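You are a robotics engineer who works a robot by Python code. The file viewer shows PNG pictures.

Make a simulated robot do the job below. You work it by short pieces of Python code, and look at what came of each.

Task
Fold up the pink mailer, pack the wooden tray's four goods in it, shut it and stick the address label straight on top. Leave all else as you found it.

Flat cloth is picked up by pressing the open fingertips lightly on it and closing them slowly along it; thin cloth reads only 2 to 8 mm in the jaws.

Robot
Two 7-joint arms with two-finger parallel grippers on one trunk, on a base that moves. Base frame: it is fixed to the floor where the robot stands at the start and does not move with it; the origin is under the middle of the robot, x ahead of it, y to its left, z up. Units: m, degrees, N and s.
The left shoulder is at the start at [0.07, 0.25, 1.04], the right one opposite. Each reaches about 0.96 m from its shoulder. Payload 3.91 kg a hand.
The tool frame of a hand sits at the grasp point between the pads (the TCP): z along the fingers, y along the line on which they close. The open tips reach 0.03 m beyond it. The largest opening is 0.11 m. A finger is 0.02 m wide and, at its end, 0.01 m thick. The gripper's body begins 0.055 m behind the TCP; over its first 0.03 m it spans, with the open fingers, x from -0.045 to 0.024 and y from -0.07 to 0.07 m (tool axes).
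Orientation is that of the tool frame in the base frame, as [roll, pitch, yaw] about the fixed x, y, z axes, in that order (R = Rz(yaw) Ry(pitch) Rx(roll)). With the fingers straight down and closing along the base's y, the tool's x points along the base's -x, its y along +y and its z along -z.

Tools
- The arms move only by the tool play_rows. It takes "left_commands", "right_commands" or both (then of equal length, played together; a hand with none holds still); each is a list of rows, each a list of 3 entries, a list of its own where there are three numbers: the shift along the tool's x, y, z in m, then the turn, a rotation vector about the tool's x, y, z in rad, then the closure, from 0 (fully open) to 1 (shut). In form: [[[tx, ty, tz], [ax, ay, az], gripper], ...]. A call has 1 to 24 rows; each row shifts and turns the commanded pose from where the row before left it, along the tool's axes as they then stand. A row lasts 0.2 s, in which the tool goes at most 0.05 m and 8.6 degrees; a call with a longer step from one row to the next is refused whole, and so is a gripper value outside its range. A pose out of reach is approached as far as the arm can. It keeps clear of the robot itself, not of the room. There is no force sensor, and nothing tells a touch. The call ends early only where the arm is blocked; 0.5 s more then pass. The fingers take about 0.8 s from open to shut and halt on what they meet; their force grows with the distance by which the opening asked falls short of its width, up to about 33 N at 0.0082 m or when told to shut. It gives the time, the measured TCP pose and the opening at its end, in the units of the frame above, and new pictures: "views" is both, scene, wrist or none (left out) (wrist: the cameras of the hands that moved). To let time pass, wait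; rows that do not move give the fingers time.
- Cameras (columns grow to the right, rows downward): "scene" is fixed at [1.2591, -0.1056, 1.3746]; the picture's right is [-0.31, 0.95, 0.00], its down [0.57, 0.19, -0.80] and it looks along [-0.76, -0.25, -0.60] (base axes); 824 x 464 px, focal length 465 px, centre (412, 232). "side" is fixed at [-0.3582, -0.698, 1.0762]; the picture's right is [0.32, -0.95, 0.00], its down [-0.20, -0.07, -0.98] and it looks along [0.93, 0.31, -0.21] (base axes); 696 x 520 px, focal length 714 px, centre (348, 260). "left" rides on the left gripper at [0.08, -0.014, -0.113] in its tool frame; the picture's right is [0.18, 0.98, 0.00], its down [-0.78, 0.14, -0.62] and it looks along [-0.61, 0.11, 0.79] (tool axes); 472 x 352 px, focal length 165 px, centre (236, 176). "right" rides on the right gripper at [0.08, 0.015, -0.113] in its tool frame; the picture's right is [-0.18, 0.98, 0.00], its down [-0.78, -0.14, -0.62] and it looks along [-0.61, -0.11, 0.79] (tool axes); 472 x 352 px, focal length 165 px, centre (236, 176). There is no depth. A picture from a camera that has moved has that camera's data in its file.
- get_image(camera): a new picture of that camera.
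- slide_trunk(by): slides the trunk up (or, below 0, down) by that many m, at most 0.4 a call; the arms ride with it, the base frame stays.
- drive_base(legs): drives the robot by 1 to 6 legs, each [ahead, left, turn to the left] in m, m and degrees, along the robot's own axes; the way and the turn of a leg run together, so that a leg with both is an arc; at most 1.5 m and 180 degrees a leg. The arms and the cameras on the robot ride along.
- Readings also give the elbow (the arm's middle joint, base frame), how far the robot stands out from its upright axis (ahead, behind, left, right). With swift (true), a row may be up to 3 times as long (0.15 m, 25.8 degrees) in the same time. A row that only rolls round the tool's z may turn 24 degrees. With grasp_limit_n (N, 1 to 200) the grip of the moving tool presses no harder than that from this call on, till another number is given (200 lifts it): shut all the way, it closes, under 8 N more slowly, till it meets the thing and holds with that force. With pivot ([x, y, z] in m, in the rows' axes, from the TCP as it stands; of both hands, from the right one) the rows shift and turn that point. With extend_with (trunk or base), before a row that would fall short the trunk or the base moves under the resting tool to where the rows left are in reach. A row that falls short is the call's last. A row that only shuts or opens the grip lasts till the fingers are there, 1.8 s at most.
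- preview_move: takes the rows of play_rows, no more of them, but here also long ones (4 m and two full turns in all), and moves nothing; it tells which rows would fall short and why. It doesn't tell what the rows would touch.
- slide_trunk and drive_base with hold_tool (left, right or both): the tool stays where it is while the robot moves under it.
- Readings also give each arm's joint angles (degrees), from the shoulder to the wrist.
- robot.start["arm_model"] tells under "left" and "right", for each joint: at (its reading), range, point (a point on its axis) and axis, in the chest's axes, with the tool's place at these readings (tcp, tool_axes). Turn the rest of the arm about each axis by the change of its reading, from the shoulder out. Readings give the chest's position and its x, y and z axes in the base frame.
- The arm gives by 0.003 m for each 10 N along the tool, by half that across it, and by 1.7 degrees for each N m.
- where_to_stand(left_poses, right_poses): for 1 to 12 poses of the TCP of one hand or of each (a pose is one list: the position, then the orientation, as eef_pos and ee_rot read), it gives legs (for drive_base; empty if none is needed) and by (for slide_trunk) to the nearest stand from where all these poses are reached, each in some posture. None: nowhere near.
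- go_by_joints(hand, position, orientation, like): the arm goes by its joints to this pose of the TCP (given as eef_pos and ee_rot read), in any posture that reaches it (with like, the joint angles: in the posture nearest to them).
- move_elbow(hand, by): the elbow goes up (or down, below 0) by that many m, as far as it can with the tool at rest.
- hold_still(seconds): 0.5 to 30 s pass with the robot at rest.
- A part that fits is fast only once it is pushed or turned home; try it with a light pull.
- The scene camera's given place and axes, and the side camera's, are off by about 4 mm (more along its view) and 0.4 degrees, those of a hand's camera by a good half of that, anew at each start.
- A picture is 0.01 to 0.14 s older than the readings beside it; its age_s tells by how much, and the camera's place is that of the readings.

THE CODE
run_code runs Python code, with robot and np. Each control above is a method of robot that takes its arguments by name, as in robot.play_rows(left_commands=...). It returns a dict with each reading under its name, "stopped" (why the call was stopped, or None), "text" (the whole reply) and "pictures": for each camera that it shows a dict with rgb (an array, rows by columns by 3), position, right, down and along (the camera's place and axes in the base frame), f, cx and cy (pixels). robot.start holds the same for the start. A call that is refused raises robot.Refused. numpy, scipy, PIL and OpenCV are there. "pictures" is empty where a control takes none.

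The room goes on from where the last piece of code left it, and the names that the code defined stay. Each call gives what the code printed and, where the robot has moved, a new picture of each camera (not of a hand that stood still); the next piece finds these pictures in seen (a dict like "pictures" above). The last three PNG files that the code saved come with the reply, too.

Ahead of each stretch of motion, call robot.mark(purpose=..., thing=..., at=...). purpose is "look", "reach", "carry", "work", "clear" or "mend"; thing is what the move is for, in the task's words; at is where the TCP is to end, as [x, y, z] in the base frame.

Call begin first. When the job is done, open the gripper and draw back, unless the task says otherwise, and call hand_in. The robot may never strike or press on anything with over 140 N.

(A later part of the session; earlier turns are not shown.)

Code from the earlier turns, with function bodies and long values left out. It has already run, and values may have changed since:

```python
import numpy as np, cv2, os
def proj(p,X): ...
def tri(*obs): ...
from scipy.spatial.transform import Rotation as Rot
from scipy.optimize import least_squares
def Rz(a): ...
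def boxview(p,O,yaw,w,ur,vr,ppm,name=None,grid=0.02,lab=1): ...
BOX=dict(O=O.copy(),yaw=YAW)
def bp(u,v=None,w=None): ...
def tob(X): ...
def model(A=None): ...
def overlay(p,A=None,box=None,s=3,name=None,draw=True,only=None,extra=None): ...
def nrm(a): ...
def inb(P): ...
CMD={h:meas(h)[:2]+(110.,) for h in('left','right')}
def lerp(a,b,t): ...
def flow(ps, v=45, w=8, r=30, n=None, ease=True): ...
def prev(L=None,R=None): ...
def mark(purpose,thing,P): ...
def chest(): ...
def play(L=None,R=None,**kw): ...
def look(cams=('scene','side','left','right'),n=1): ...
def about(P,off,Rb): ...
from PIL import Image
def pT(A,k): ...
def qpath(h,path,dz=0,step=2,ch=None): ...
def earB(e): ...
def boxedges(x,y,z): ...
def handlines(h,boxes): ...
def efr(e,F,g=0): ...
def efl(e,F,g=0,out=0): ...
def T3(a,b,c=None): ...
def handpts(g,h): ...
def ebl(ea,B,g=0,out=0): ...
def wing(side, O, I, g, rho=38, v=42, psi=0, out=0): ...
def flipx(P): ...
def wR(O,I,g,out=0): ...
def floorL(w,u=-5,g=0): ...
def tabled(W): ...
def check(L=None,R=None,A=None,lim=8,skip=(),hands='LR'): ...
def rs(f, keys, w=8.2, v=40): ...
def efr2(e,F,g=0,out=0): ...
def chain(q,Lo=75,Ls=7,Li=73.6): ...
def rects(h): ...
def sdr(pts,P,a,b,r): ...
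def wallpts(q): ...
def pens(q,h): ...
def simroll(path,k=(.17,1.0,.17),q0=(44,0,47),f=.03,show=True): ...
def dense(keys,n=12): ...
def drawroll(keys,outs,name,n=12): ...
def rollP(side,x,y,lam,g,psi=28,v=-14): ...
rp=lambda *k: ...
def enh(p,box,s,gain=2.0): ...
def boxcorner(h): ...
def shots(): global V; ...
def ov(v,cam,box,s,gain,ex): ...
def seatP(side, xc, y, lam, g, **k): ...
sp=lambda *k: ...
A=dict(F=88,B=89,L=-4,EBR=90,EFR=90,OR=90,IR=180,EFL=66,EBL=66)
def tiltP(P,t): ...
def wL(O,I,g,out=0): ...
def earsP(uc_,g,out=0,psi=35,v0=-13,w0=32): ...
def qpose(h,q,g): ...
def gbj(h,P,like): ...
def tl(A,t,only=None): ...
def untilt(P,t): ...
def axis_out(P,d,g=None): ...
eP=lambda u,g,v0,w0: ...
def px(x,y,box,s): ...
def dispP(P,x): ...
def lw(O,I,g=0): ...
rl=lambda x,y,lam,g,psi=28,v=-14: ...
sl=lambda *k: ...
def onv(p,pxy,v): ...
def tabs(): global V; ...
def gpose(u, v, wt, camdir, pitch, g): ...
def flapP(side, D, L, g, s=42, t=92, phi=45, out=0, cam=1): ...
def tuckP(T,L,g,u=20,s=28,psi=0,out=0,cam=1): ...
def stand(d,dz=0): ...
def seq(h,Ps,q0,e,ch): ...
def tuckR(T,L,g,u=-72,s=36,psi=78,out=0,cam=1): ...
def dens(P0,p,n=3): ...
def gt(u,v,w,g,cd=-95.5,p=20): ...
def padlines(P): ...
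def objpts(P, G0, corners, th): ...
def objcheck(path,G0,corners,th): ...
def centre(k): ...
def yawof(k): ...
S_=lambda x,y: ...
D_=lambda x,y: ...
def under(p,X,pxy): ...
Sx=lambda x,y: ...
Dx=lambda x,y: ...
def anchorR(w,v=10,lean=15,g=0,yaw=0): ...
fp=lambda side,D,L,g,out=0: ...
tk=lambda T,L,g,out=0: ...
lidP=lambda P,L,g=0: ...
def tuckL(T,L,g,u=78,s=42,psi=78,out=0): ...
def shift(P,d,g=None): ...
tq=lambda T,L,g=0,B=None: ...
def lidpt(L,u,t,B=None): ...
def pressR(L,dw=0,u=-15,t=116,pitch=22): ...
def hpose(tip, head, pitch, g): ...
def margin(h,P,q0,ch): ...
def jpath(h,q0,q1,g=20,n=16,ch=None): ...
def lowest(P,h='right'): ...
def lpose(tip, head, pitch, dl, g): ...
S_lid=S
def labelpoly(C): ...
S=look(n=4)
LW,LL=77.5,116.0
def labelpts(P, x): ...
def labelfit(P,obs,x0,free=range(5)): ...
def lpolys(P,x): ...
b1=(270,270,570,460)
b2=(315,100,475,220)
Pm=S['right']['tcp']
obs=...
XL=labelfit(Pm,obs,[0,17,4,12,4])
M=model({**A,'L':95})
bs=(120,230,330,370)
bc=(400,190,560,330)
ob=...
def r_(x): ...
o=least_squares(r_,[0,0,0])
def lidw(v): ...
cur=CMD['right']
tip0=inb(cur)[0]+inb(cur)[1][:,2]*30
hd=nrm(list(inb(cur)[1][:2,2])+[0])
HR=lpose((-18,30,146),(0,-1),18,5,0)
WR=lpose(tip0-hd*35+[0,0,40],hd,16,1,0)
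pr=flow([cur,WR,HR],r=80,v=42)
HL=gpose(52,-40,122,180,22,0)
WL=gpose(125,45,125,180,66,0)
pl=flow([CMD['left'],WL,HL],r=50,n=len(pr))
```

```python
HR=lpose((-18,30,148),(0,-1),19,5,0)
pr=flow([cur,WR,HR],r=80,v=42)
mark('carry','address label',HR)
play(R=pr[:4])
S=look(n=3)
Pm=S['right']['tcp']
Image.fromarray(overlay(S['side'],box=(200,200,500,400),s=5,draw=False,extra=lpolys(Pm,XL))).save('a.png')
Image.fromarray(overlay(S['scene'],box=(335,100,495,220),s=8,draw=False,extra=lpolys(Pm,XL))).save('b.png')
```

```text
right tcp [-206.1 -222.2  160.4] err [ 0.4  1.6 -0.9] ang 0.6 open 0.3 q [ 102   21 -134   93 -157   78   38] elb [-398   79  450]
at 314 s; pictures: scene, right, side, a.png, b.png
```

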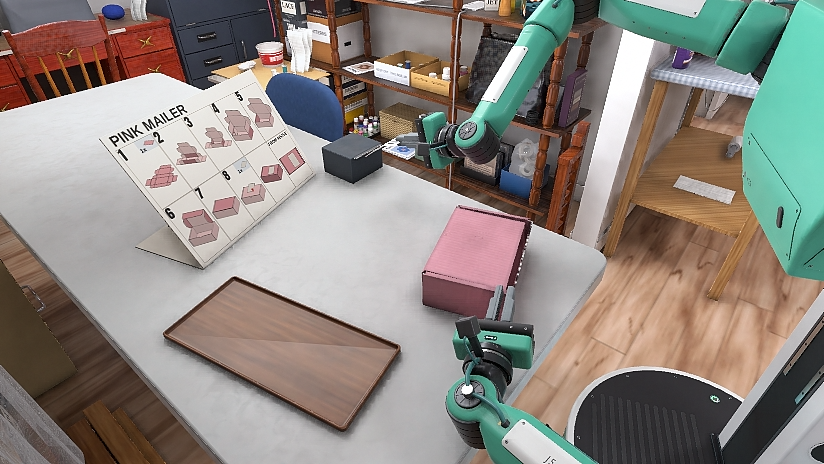

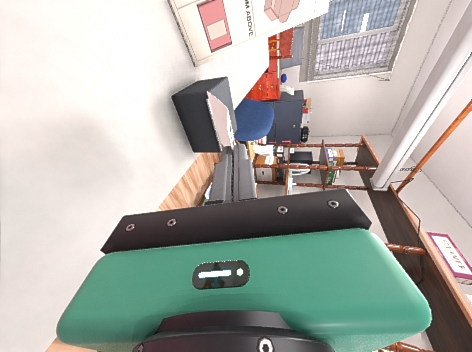

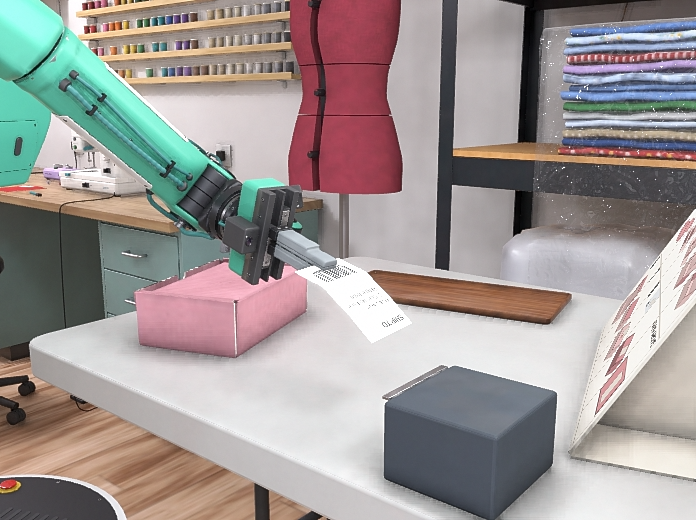

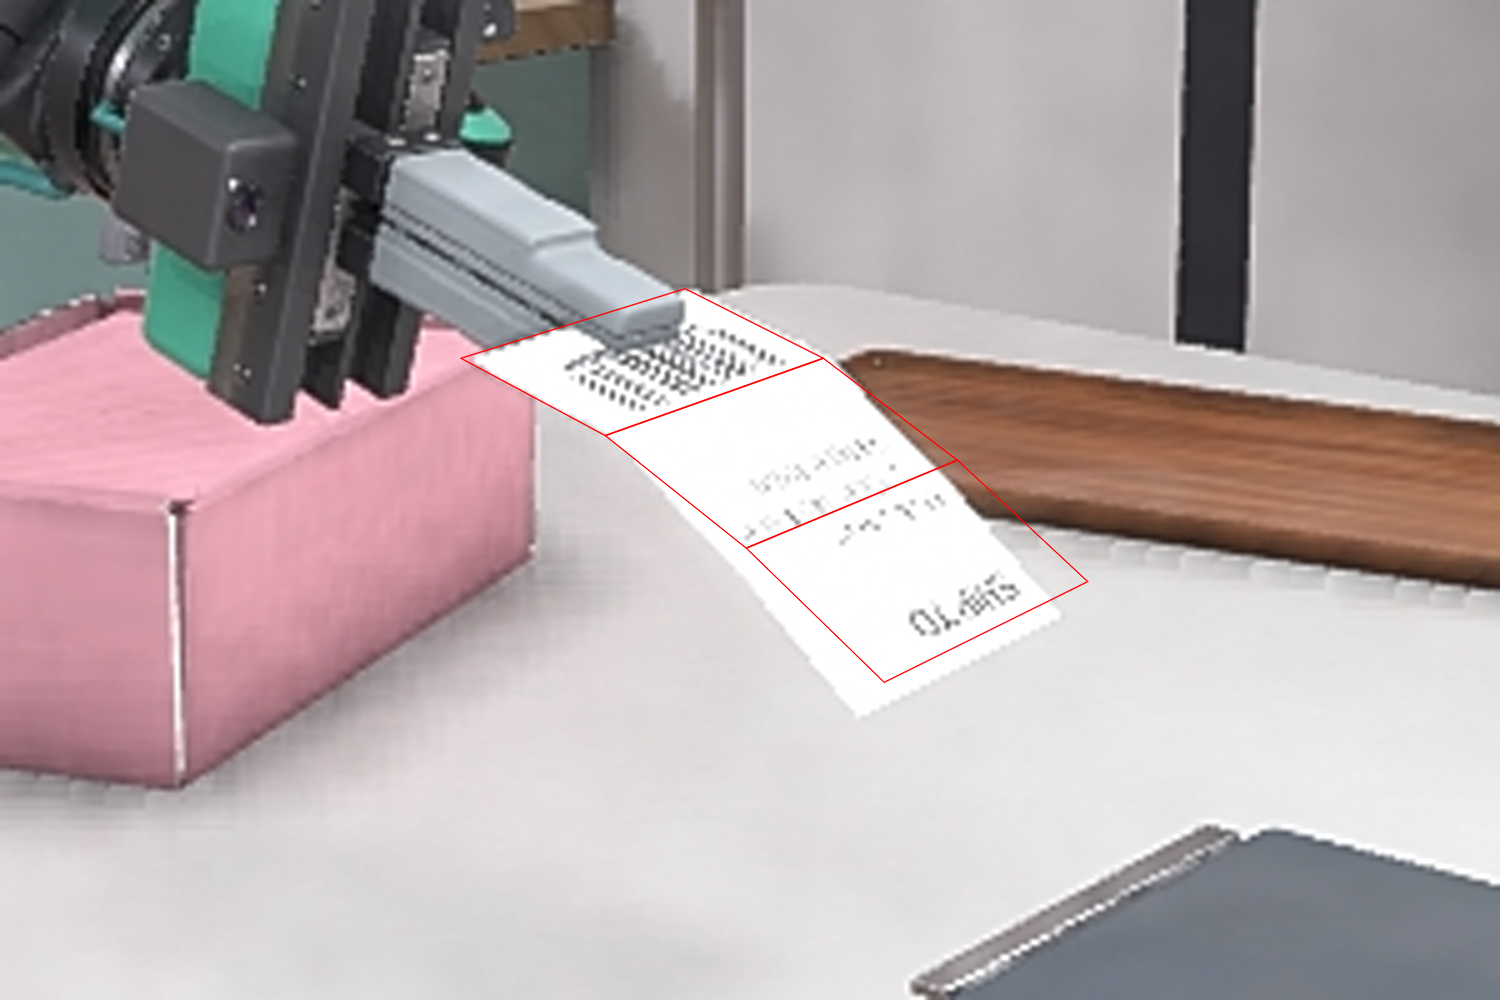

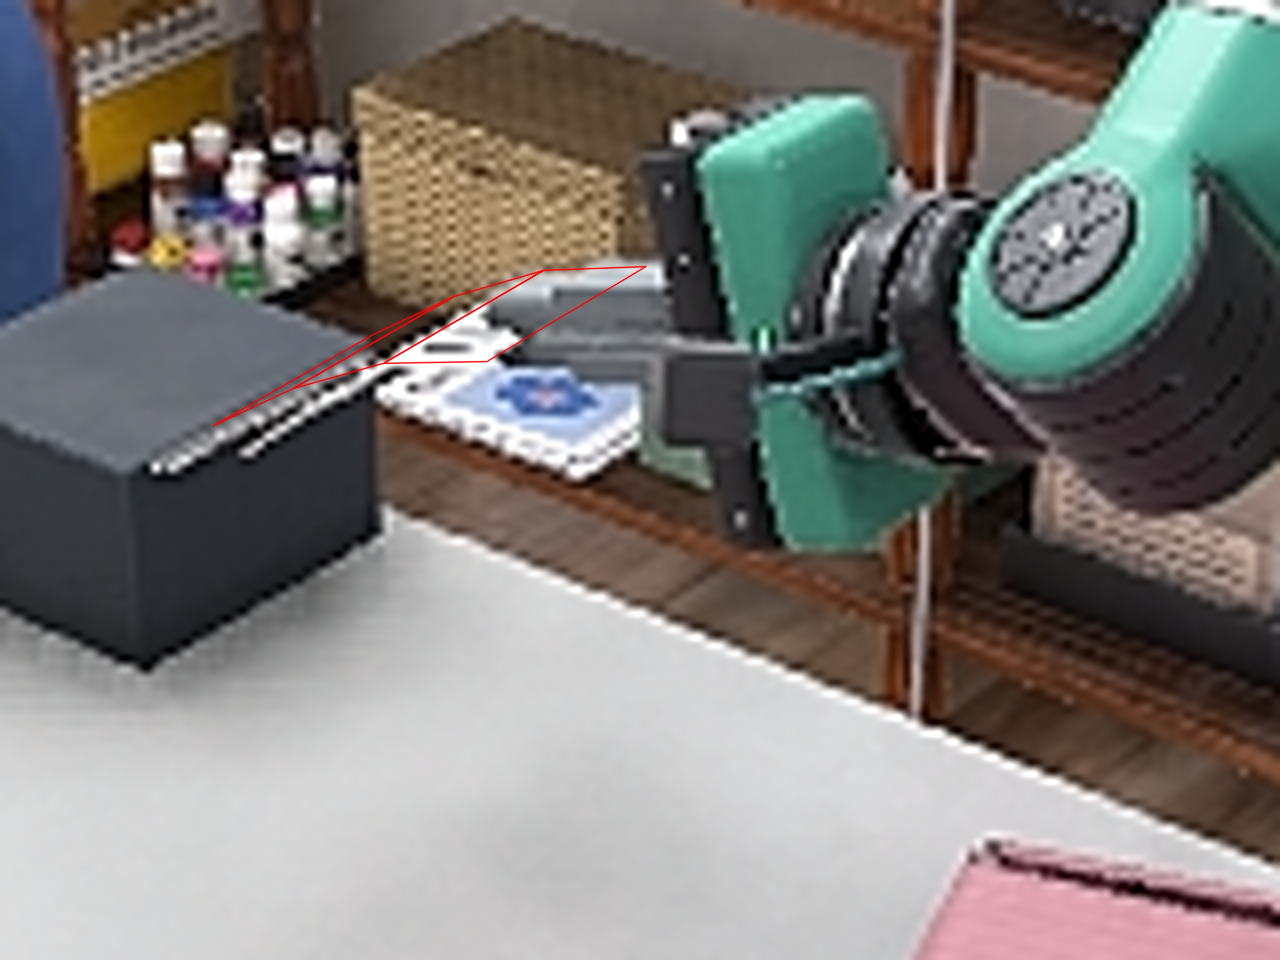

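```python
b1=(200,200,500,400);b2=(335,100,495,220)
obs=[(S['side'],px(690,289,b1,5),0,0),(S['side'],px(468,356,b1,5),0,1),(S['side'],px(1061,614,b1,5),3,0),(S['side'],px(858,717,b1,5),3,1),(S['side'],px(738,568,b1,5),2,1),(S['scene'],px(238,458,b2,8),3,0)]
XL=labelfit(Pm,obs,XL)
HR=lpose((-18,30,150),(0,-1),19,5,0)
pr=flow([CMD['right'],HR],v=42)
pl=flow([CMD['left'],WL,HL],r=50,n=len(pr));pr=flow([CMD['right'],HR],v=42,n=len(pl))
print(len(pl),len(pr),[np.round(tob(labelpts(P,XL)[3,0])[2]) for P in pr])
check(L=dens(CMD['left'],pl),R=dens(CMD['right'],pr),A=A,lim=7)
mark('carry','address label',HR)
play(L=pl,R=pr)
S=look(n=4)
Pm=S['right']['tcp']
Image.fromarray(overlay(S['side'],box=(90,190,330,370),s=6,draw=False,extra=lpolys(Pm,XL))).save('a.png')
Image.fromarray(overlay(S['right'],A,s=3,only=['L'],extra=lpolys(Pm,XL))).save('b.png')
Image.fromarray(overlay(S['left'],A,s=3,only=['L'],extra=lpolys(Pm,XL))).save('c.png')
```

```text
[-2.9 16.3  5.4 19.2  6.2] [-0.2 -0.4 -0.6 -0.1  0.5  0.5  0.2  0.3 -0.2 -0.4 -1.2  0.4]
11 11 [np.float64(98.0), np.float64(98.0), np.float64(97.0), np.float64(96.0), np.float64(96.0), np.float64(95.0), np.float64(94.0), np.float64(94.0), np.float64(93.0), np.float64(92.0), np.float64(92.0)]
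clear: {'L-R': (61.0, 25)}
left tcp [ 62.9 -37.6 153.7] err [-0.3  2.4  0.1] ang 0.1 open 0.0 q [ 80  35 -86  98 -86  71 -33] elb [441 172 334]
right tcp [-15.6  58.7 157.7] err [-0.3  0.5 -2. ] ang 0.3 open 0.1 q [ 104   -5 -130  123 -144  107   56] elb [-216   78  476]
at 317 s; pictures: scene, right, left, side, a.png, b.png, c.png
```

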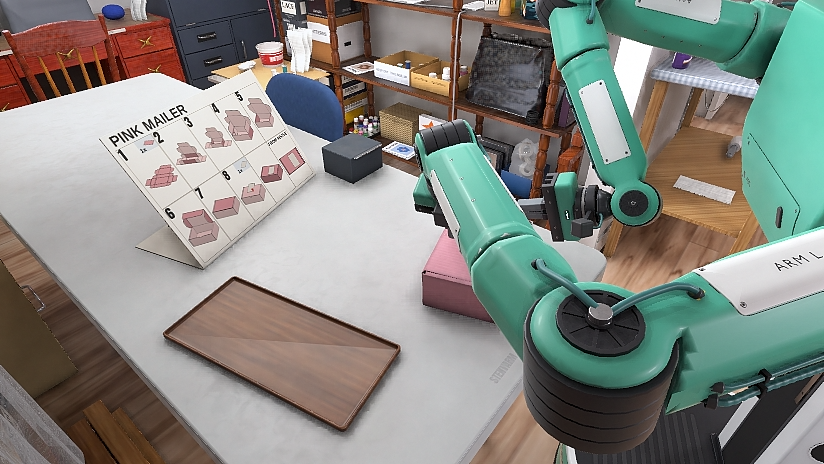

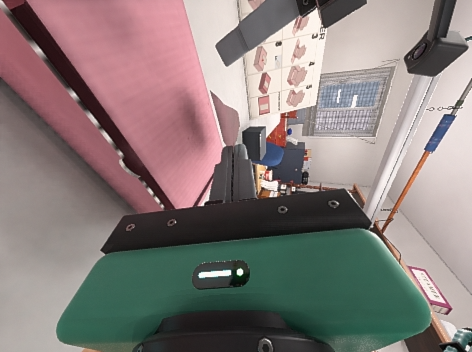

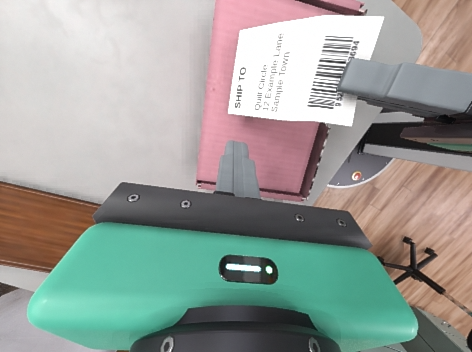

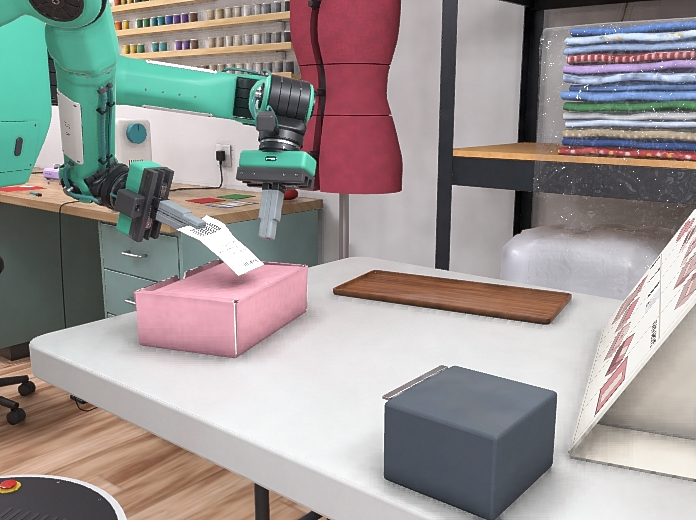

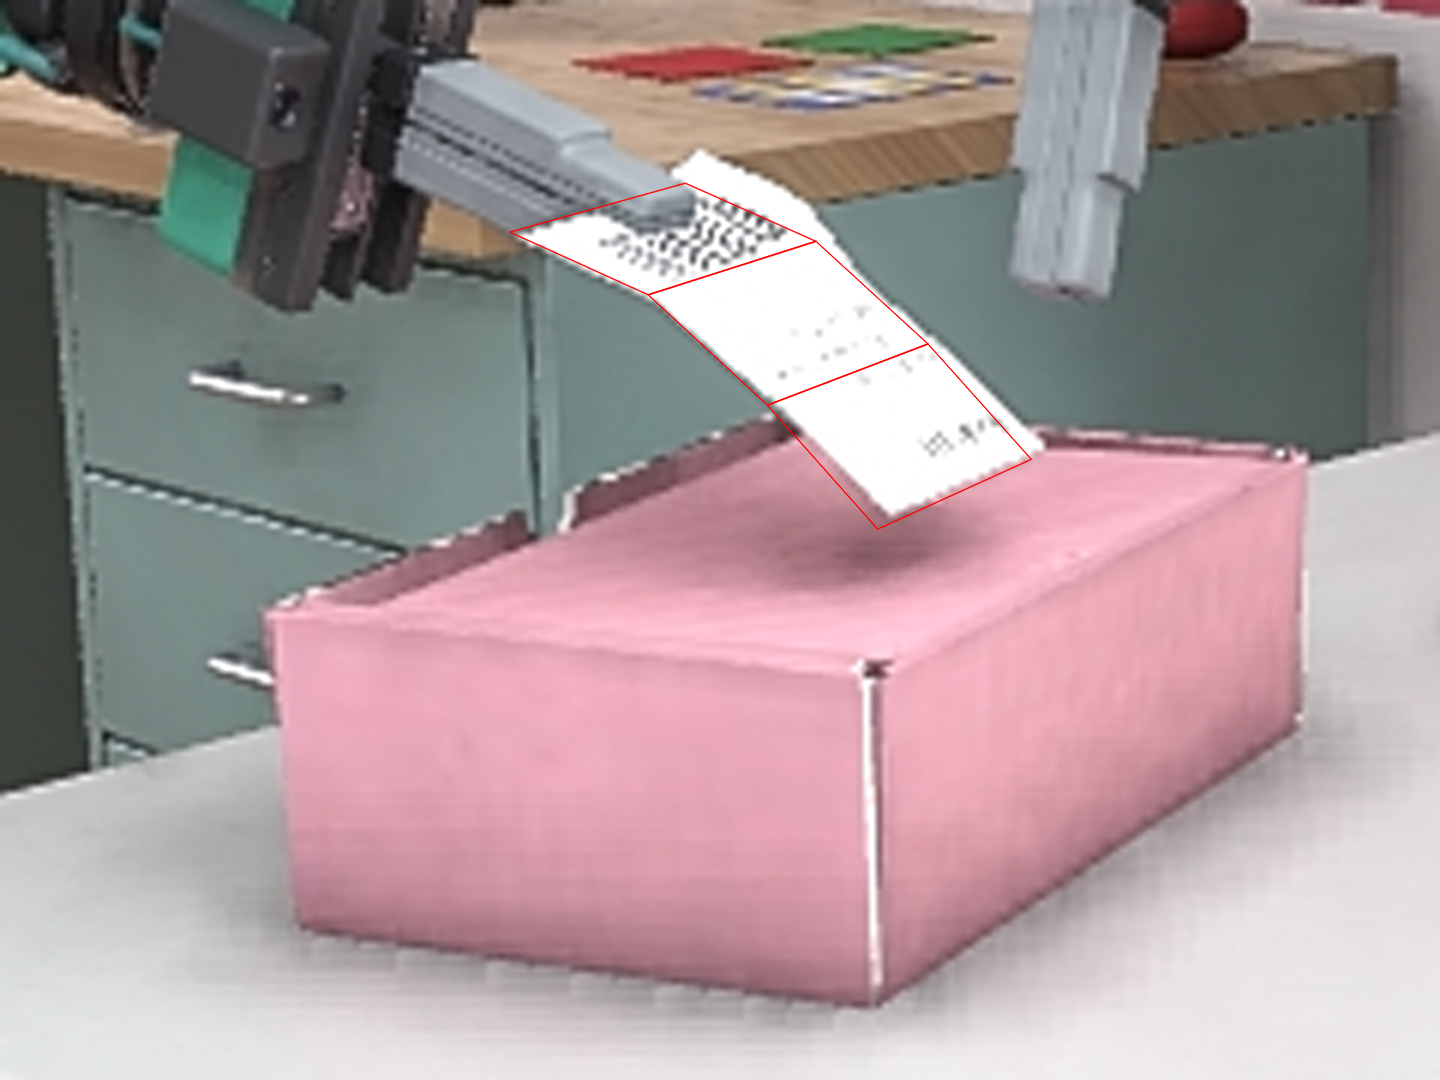

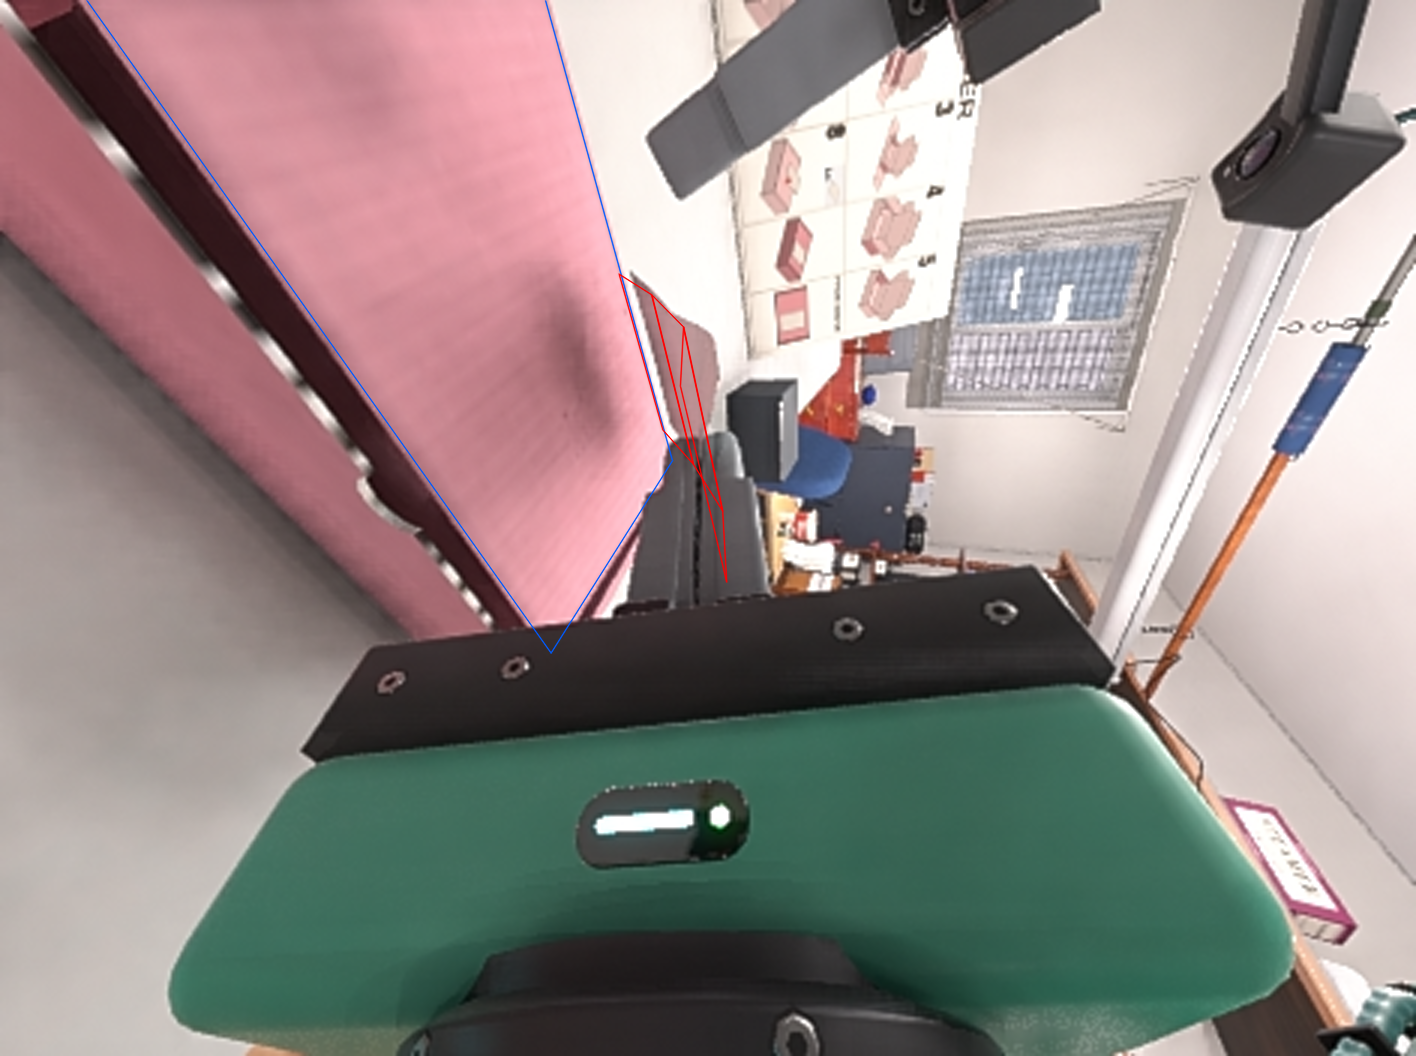

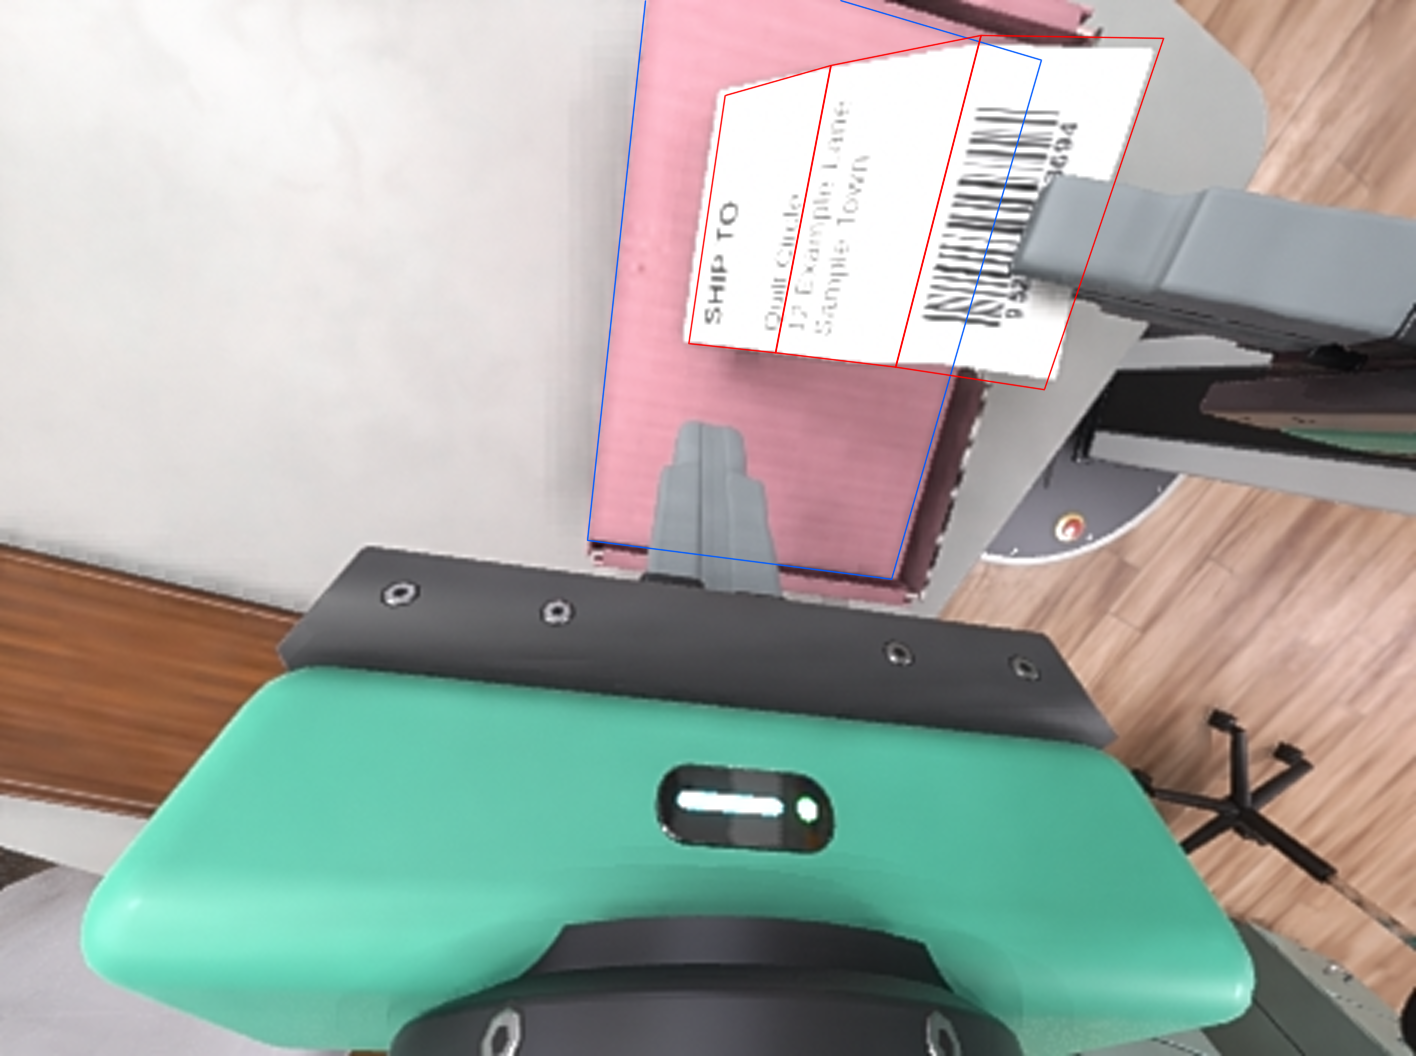

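```python
b1=(90,190,330,370);F=(0,0)
cl={'far+':((685,342),(1047,445)),'far-':((722,90),(892,517)),'near-':((1155,48),(520,232)),'near+':((1055,378),(697,150))}
C={}
for k,(a,b) in cl.items():
    X,r=tri((S['left'],px(*a,F,3)),(S['side'],px(*b,b1,6)));C[k]=tob(X);print(k,np.round(C[k],1),r)
print('far edge',np.linalg.norm(C['far+']-C['far-']),np.degrees(np.arctan2(*(C['far+']-C['far-'])[[1,0]])))
print('near edge',np.linalg.norm(C['near+']-C['near-']),np.degrees(np.arctan2(*(C['near+']-C['near-'])[[1,0]])))
m=(C['near+']+C['near-']-C['far+']-C['far-'])/2;print('axis',m,np.degrees(np.arctan2(-m[0],m[1])))
im=boxview(S['left'],BOX['O'],BOX['yaw'],0.074,(-.13,.13),(-.11,.12),4500,'a.png')
Image.fromarray(enh(S['left'],(180,0,400,210),6,0.9)).save('b.png')
```

```text
far+ [ 17.6 -50.8  94.2] [array([-1.1,  0.4]), array([-0.9, -0. ])]
far- [-59.7 -50.5  93.7] [array([-1. ,  0.5]), array([-0.8, -0.1])]
near- [-58.5  45.2 153.7] [array([-0.2,  0.1]), array([-0.1, -0.1])]
near+ [ 14.9  41.7 162.7] [array([-0.,  0.]), array([-0., -0.])]
far edge 77.31223363774339 -0.18578504574097296
near edge 73.99327233575616 -2.7763800795013966
axis [-0.7949 94.0603 64.2905] 0.48421989447721747
at 317 s; pictures: a.png, b.png
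```

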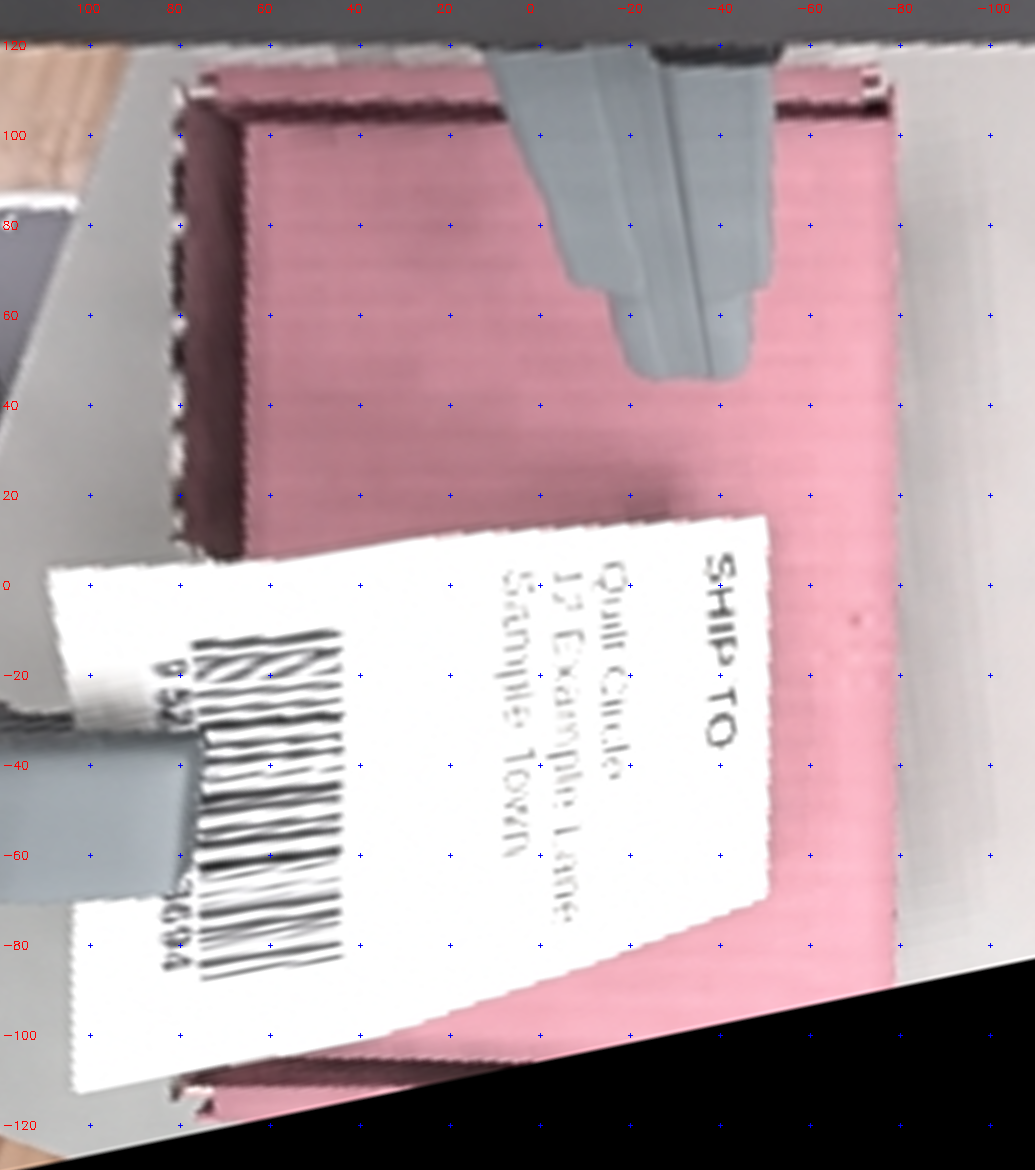

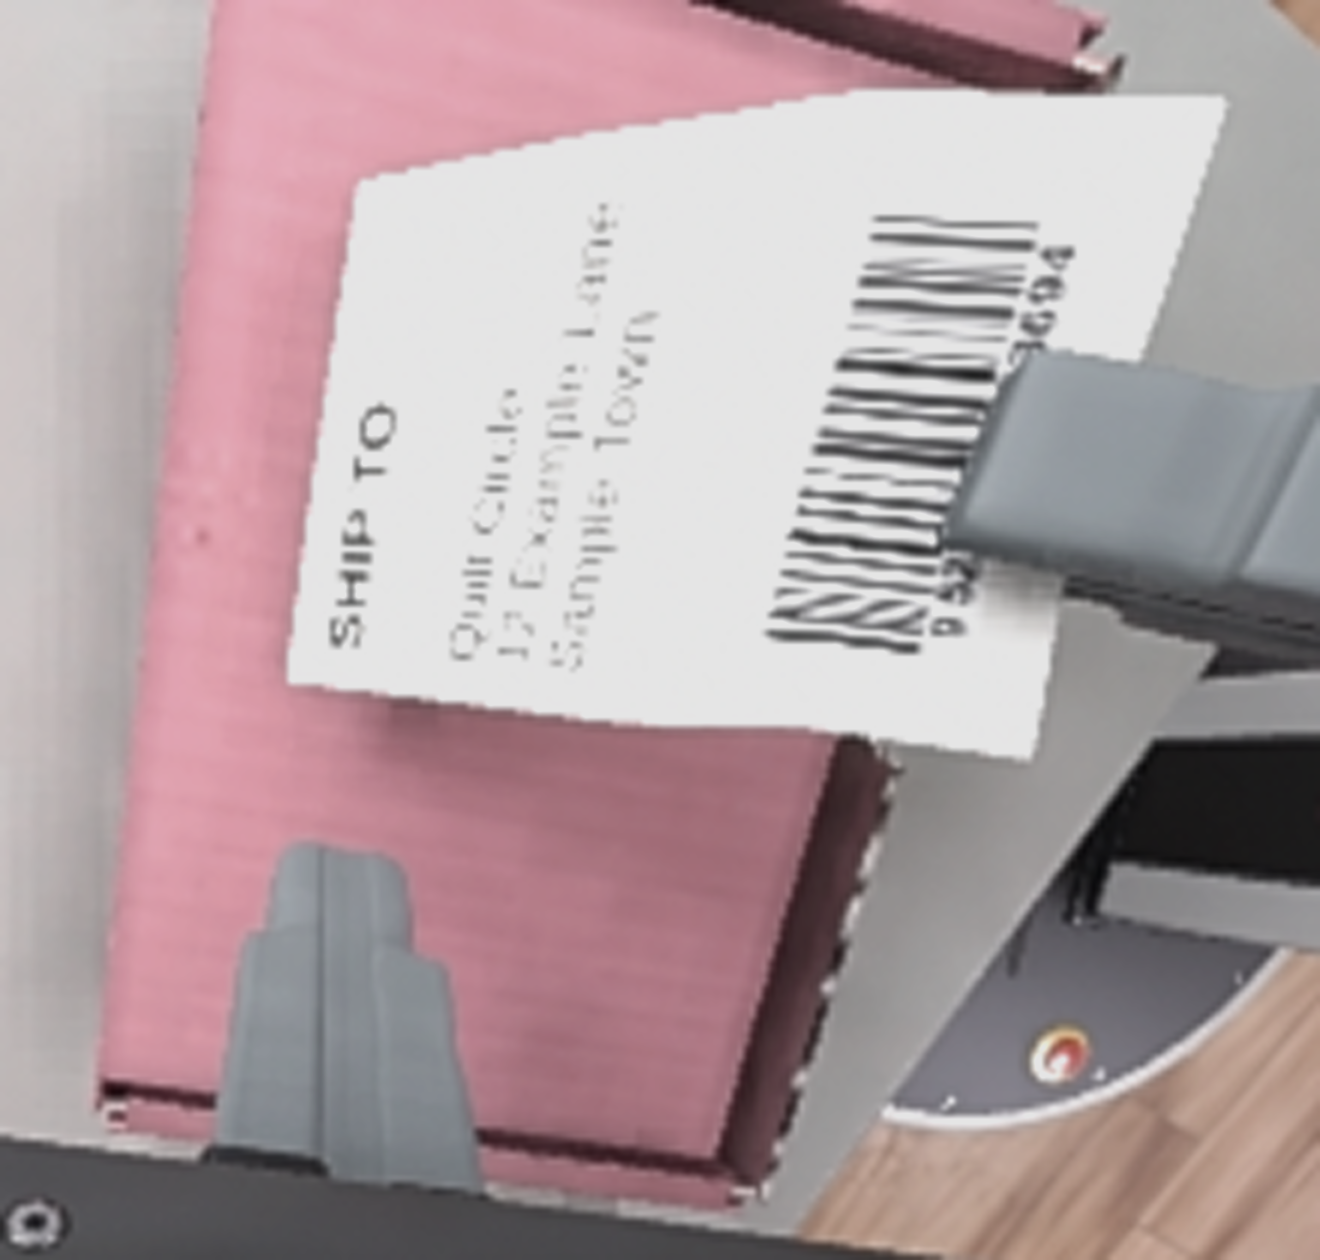

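```python
FAR=np.array([-62.,lidw(-62)])
def laypose(th,pitch=20,g=0):
    H=FAR+77.0*np.array([np.cos(np.radians(th)),np.sin(np.radians(th))]);t=H+22.7*np.array([np.cos(np.radians(pitch)),np.sin(np.radians(pitch))])
    return lpose((-16.5,t[0],t[1]+1),(0,-1),pitch,5.2,g)
for th in(41,30,20,10,1): print(th,np.round(inb(laypose(th))[0]+inb(laypose(th))[1][:,2]*30,1))
T0=laypose(41,19.3)
p=[lerp(CMD['right'],T0,.4),lerp(CMD['right'],T0,.8),laypose(39.5,19.5),laypose(34),laypose(28),laypose(22)]
prev(R=p+[laypose(10),laypose(1)])
mark('carry','address label',laypose(1))
play(R=p)
S=look(n=3)
Image.fromarray(enh(S['side'],(90,190,330,370),6,1.0)).save('a.png')
Image.fromarray(enh(S['right'],(120,30,320,200),7,1.3)).save('b.png')
im=boxview(S['left'],BOX['O'],BOX['yaw'],0.074,(-.13,.13),(-.11,.12),4500,'c.png')
```

```text
41 [-16.5  17.4 133.9]
30 [-16.5  26.  121.9]
20 [-16.5  31.7 109.7]
10 [-16.5  35.2  96.8]
1 [-16.5  36.3  84.7]
preview: every row is in reach
right tcp [-13.1  59.  120.5] err [ 0.7  0.2 -2. ] ang 0.5 open 0.1 q [ 100   -7 -134  120 -146  106   59] elb [-199   78  445]
at 319 s; pictures: scene, right, side, a.png, b.png, c.png
```

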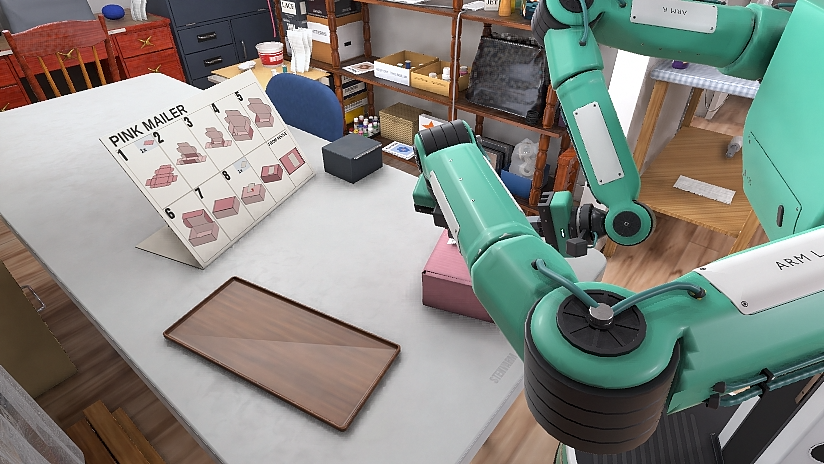

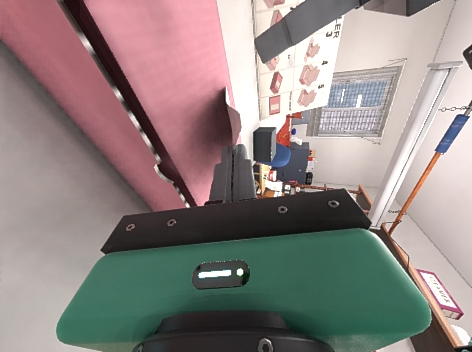

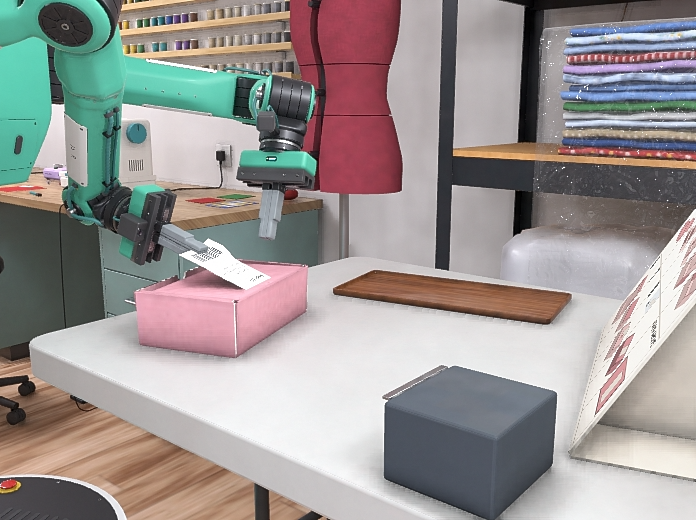

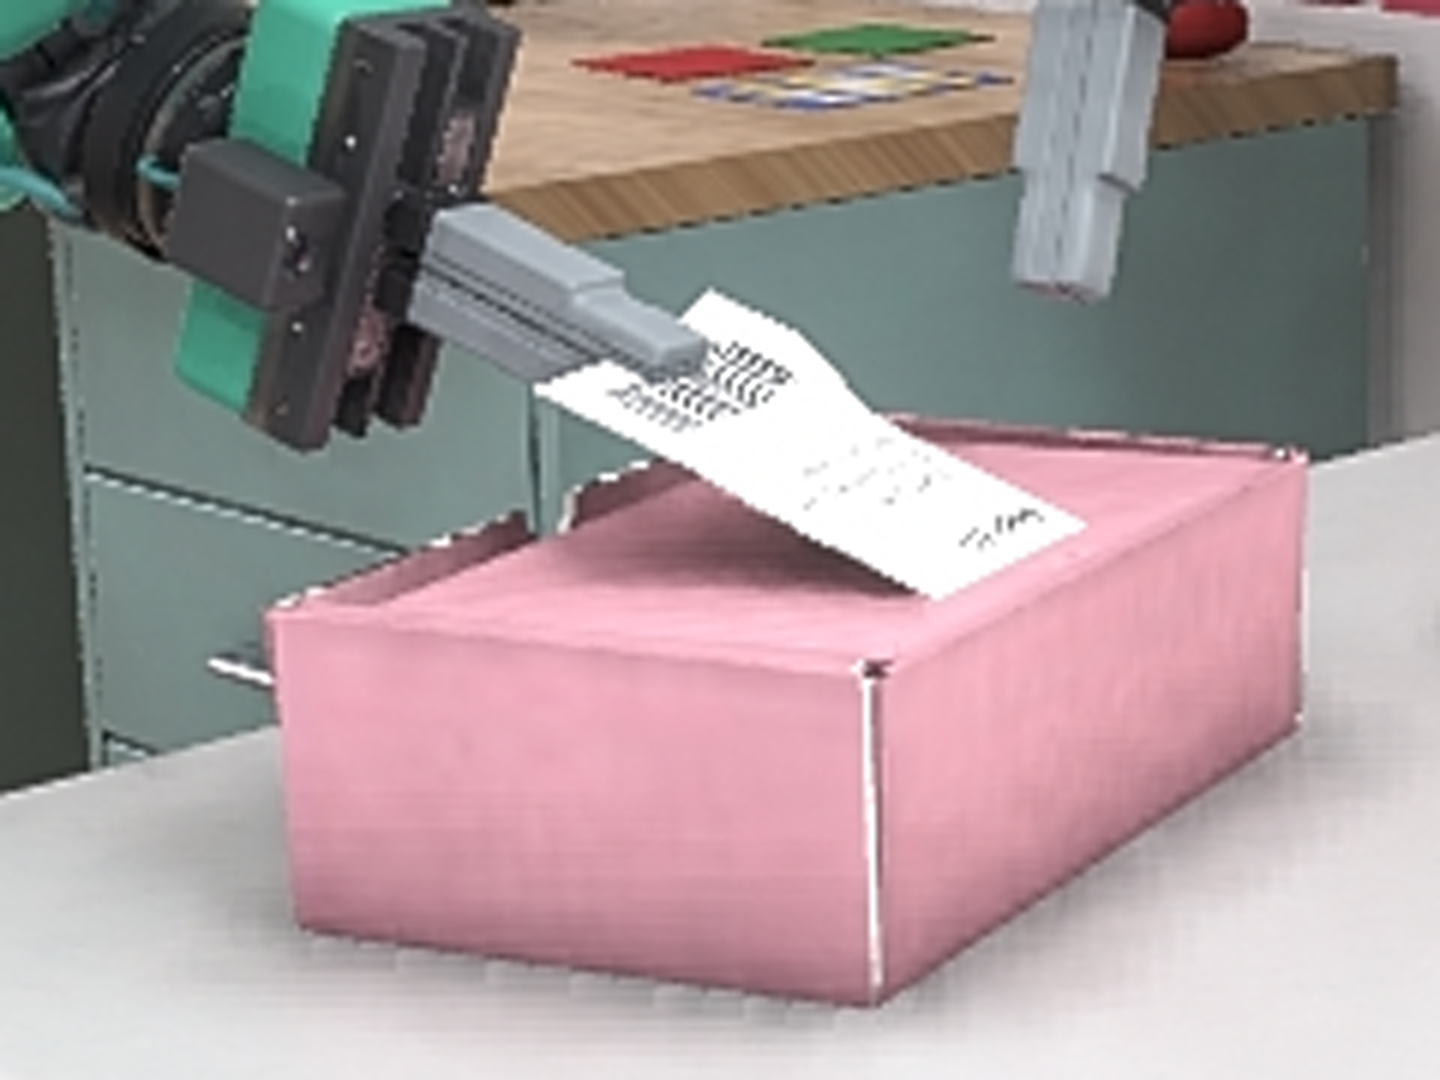

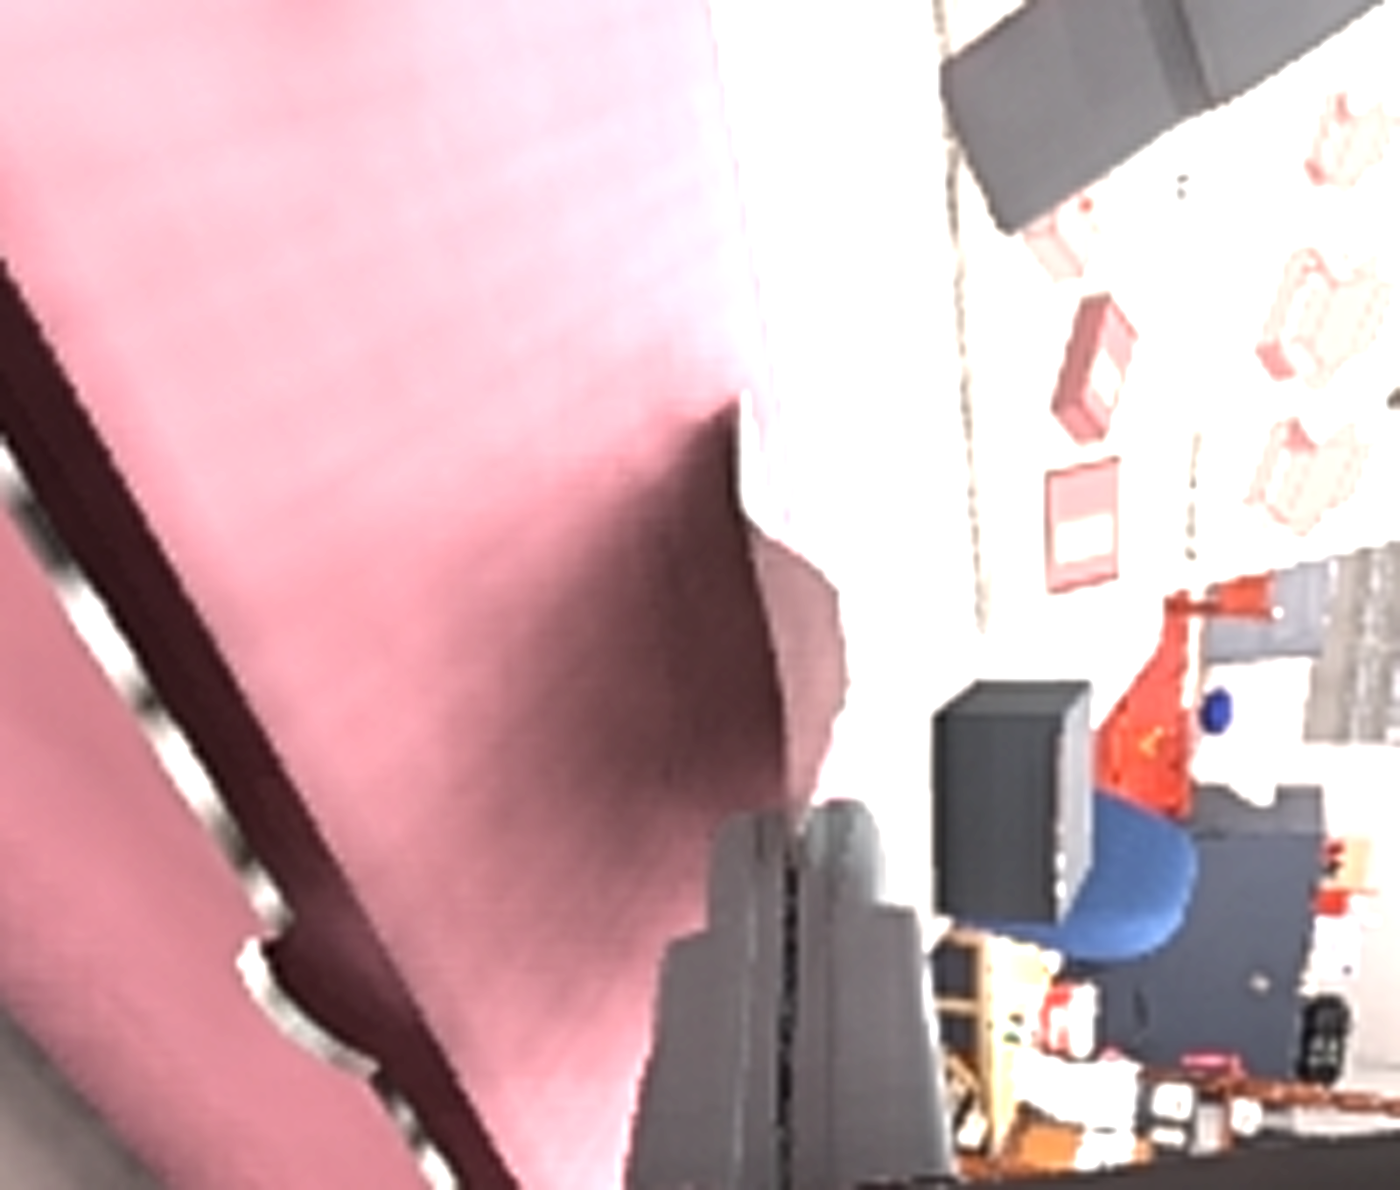

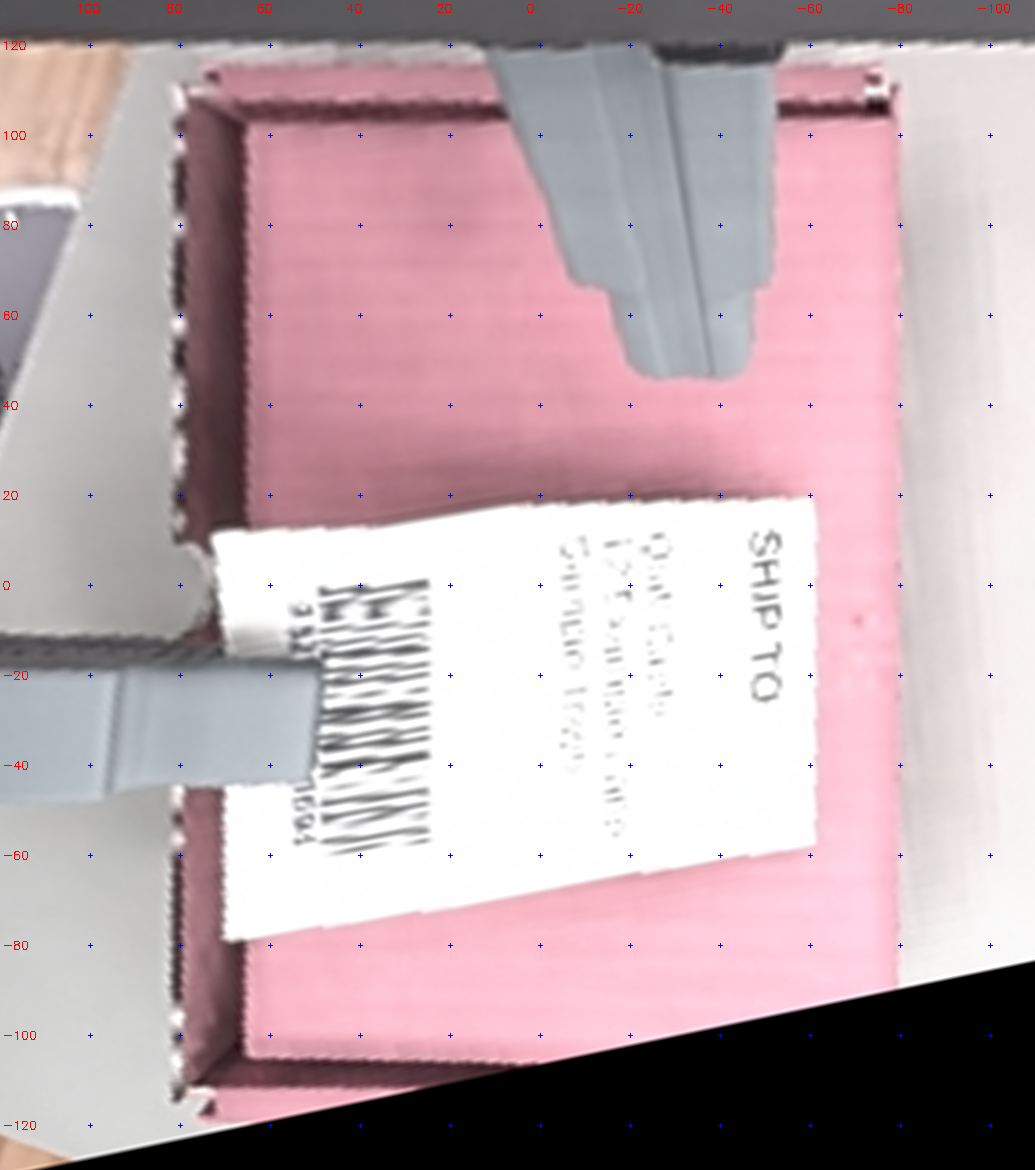

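```python
def dab(u,v,dw,pitch=4,g=0):
    P=gpose(u,v,lidw(v)+dw,180,pitch,g);return about(P,(0,0,30),Rot.from_euler('x',-1.9,degrees=True).as_matrix())
pr=[laypose(t) for t in(18,12,7,3,1.5)]
pl=flow([CMD['left'],dab(-19.5,-41,22),dab(-19.5,-41,3)],r=18,v=25,n=6)+[dab(-19.5,-41,.5),dab(-19.5,-41,-2)]
for P in pl: print(np.round(inb(P)[0]+inb(P)[1][:,2]*30,1))
check(L=pl,R=pr,A=A,lim=14,skip=('L','DL','DR','T'));prev(L=pl,R=pr)
mark('work','address label',pl[-1])
play(L=pl,R=pr)
S=look(n=3)
Image.fromarray(enh(S['side'],(90,190,330,370),6,1.0)).save('a.png')
Image.fromarray(enh(S['right'],(120,30,320,200),7,1.3)).save('b.png')
im=boxview(S['left'],BOX['O'],BOX['yaw'],0.074,(-.13,.13),(-.11,.12),4500,'c.png')
```

```text
[ 43.5 -40.1 122.1]
[ 26.5 -40.4 115.1]
[  9.5 -40.6 108.1]
[ -7.4 -40.8 101.3]
[-19.4 -41.   87.7]
[-19.5 -41.   77.6]
[-19.5 -41.   75.1]
[-19.5 -41.   72.6]
clear: {'L-R': (58.5, 7), 'R.f-/F': (12.4, 4)}
preview: every row is in reach
left tcp [-18.1 -39.  104.7] err [-0.7  1.   2.1] ang 0.1 open 0.0 q [ 83  18 -95  90 -98  79 -20] elb [331 117 347]
right tcp [-13.5  64.5  95. ] err [ 0.3  0.1 -0.6] ang 0.2 open 0.1 q [  97   -8 -136  118 -148  107   60] elb [-192   74  425]
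at 321 s; pictures: scene, right, left, side, a.png, b.png, c.png
```

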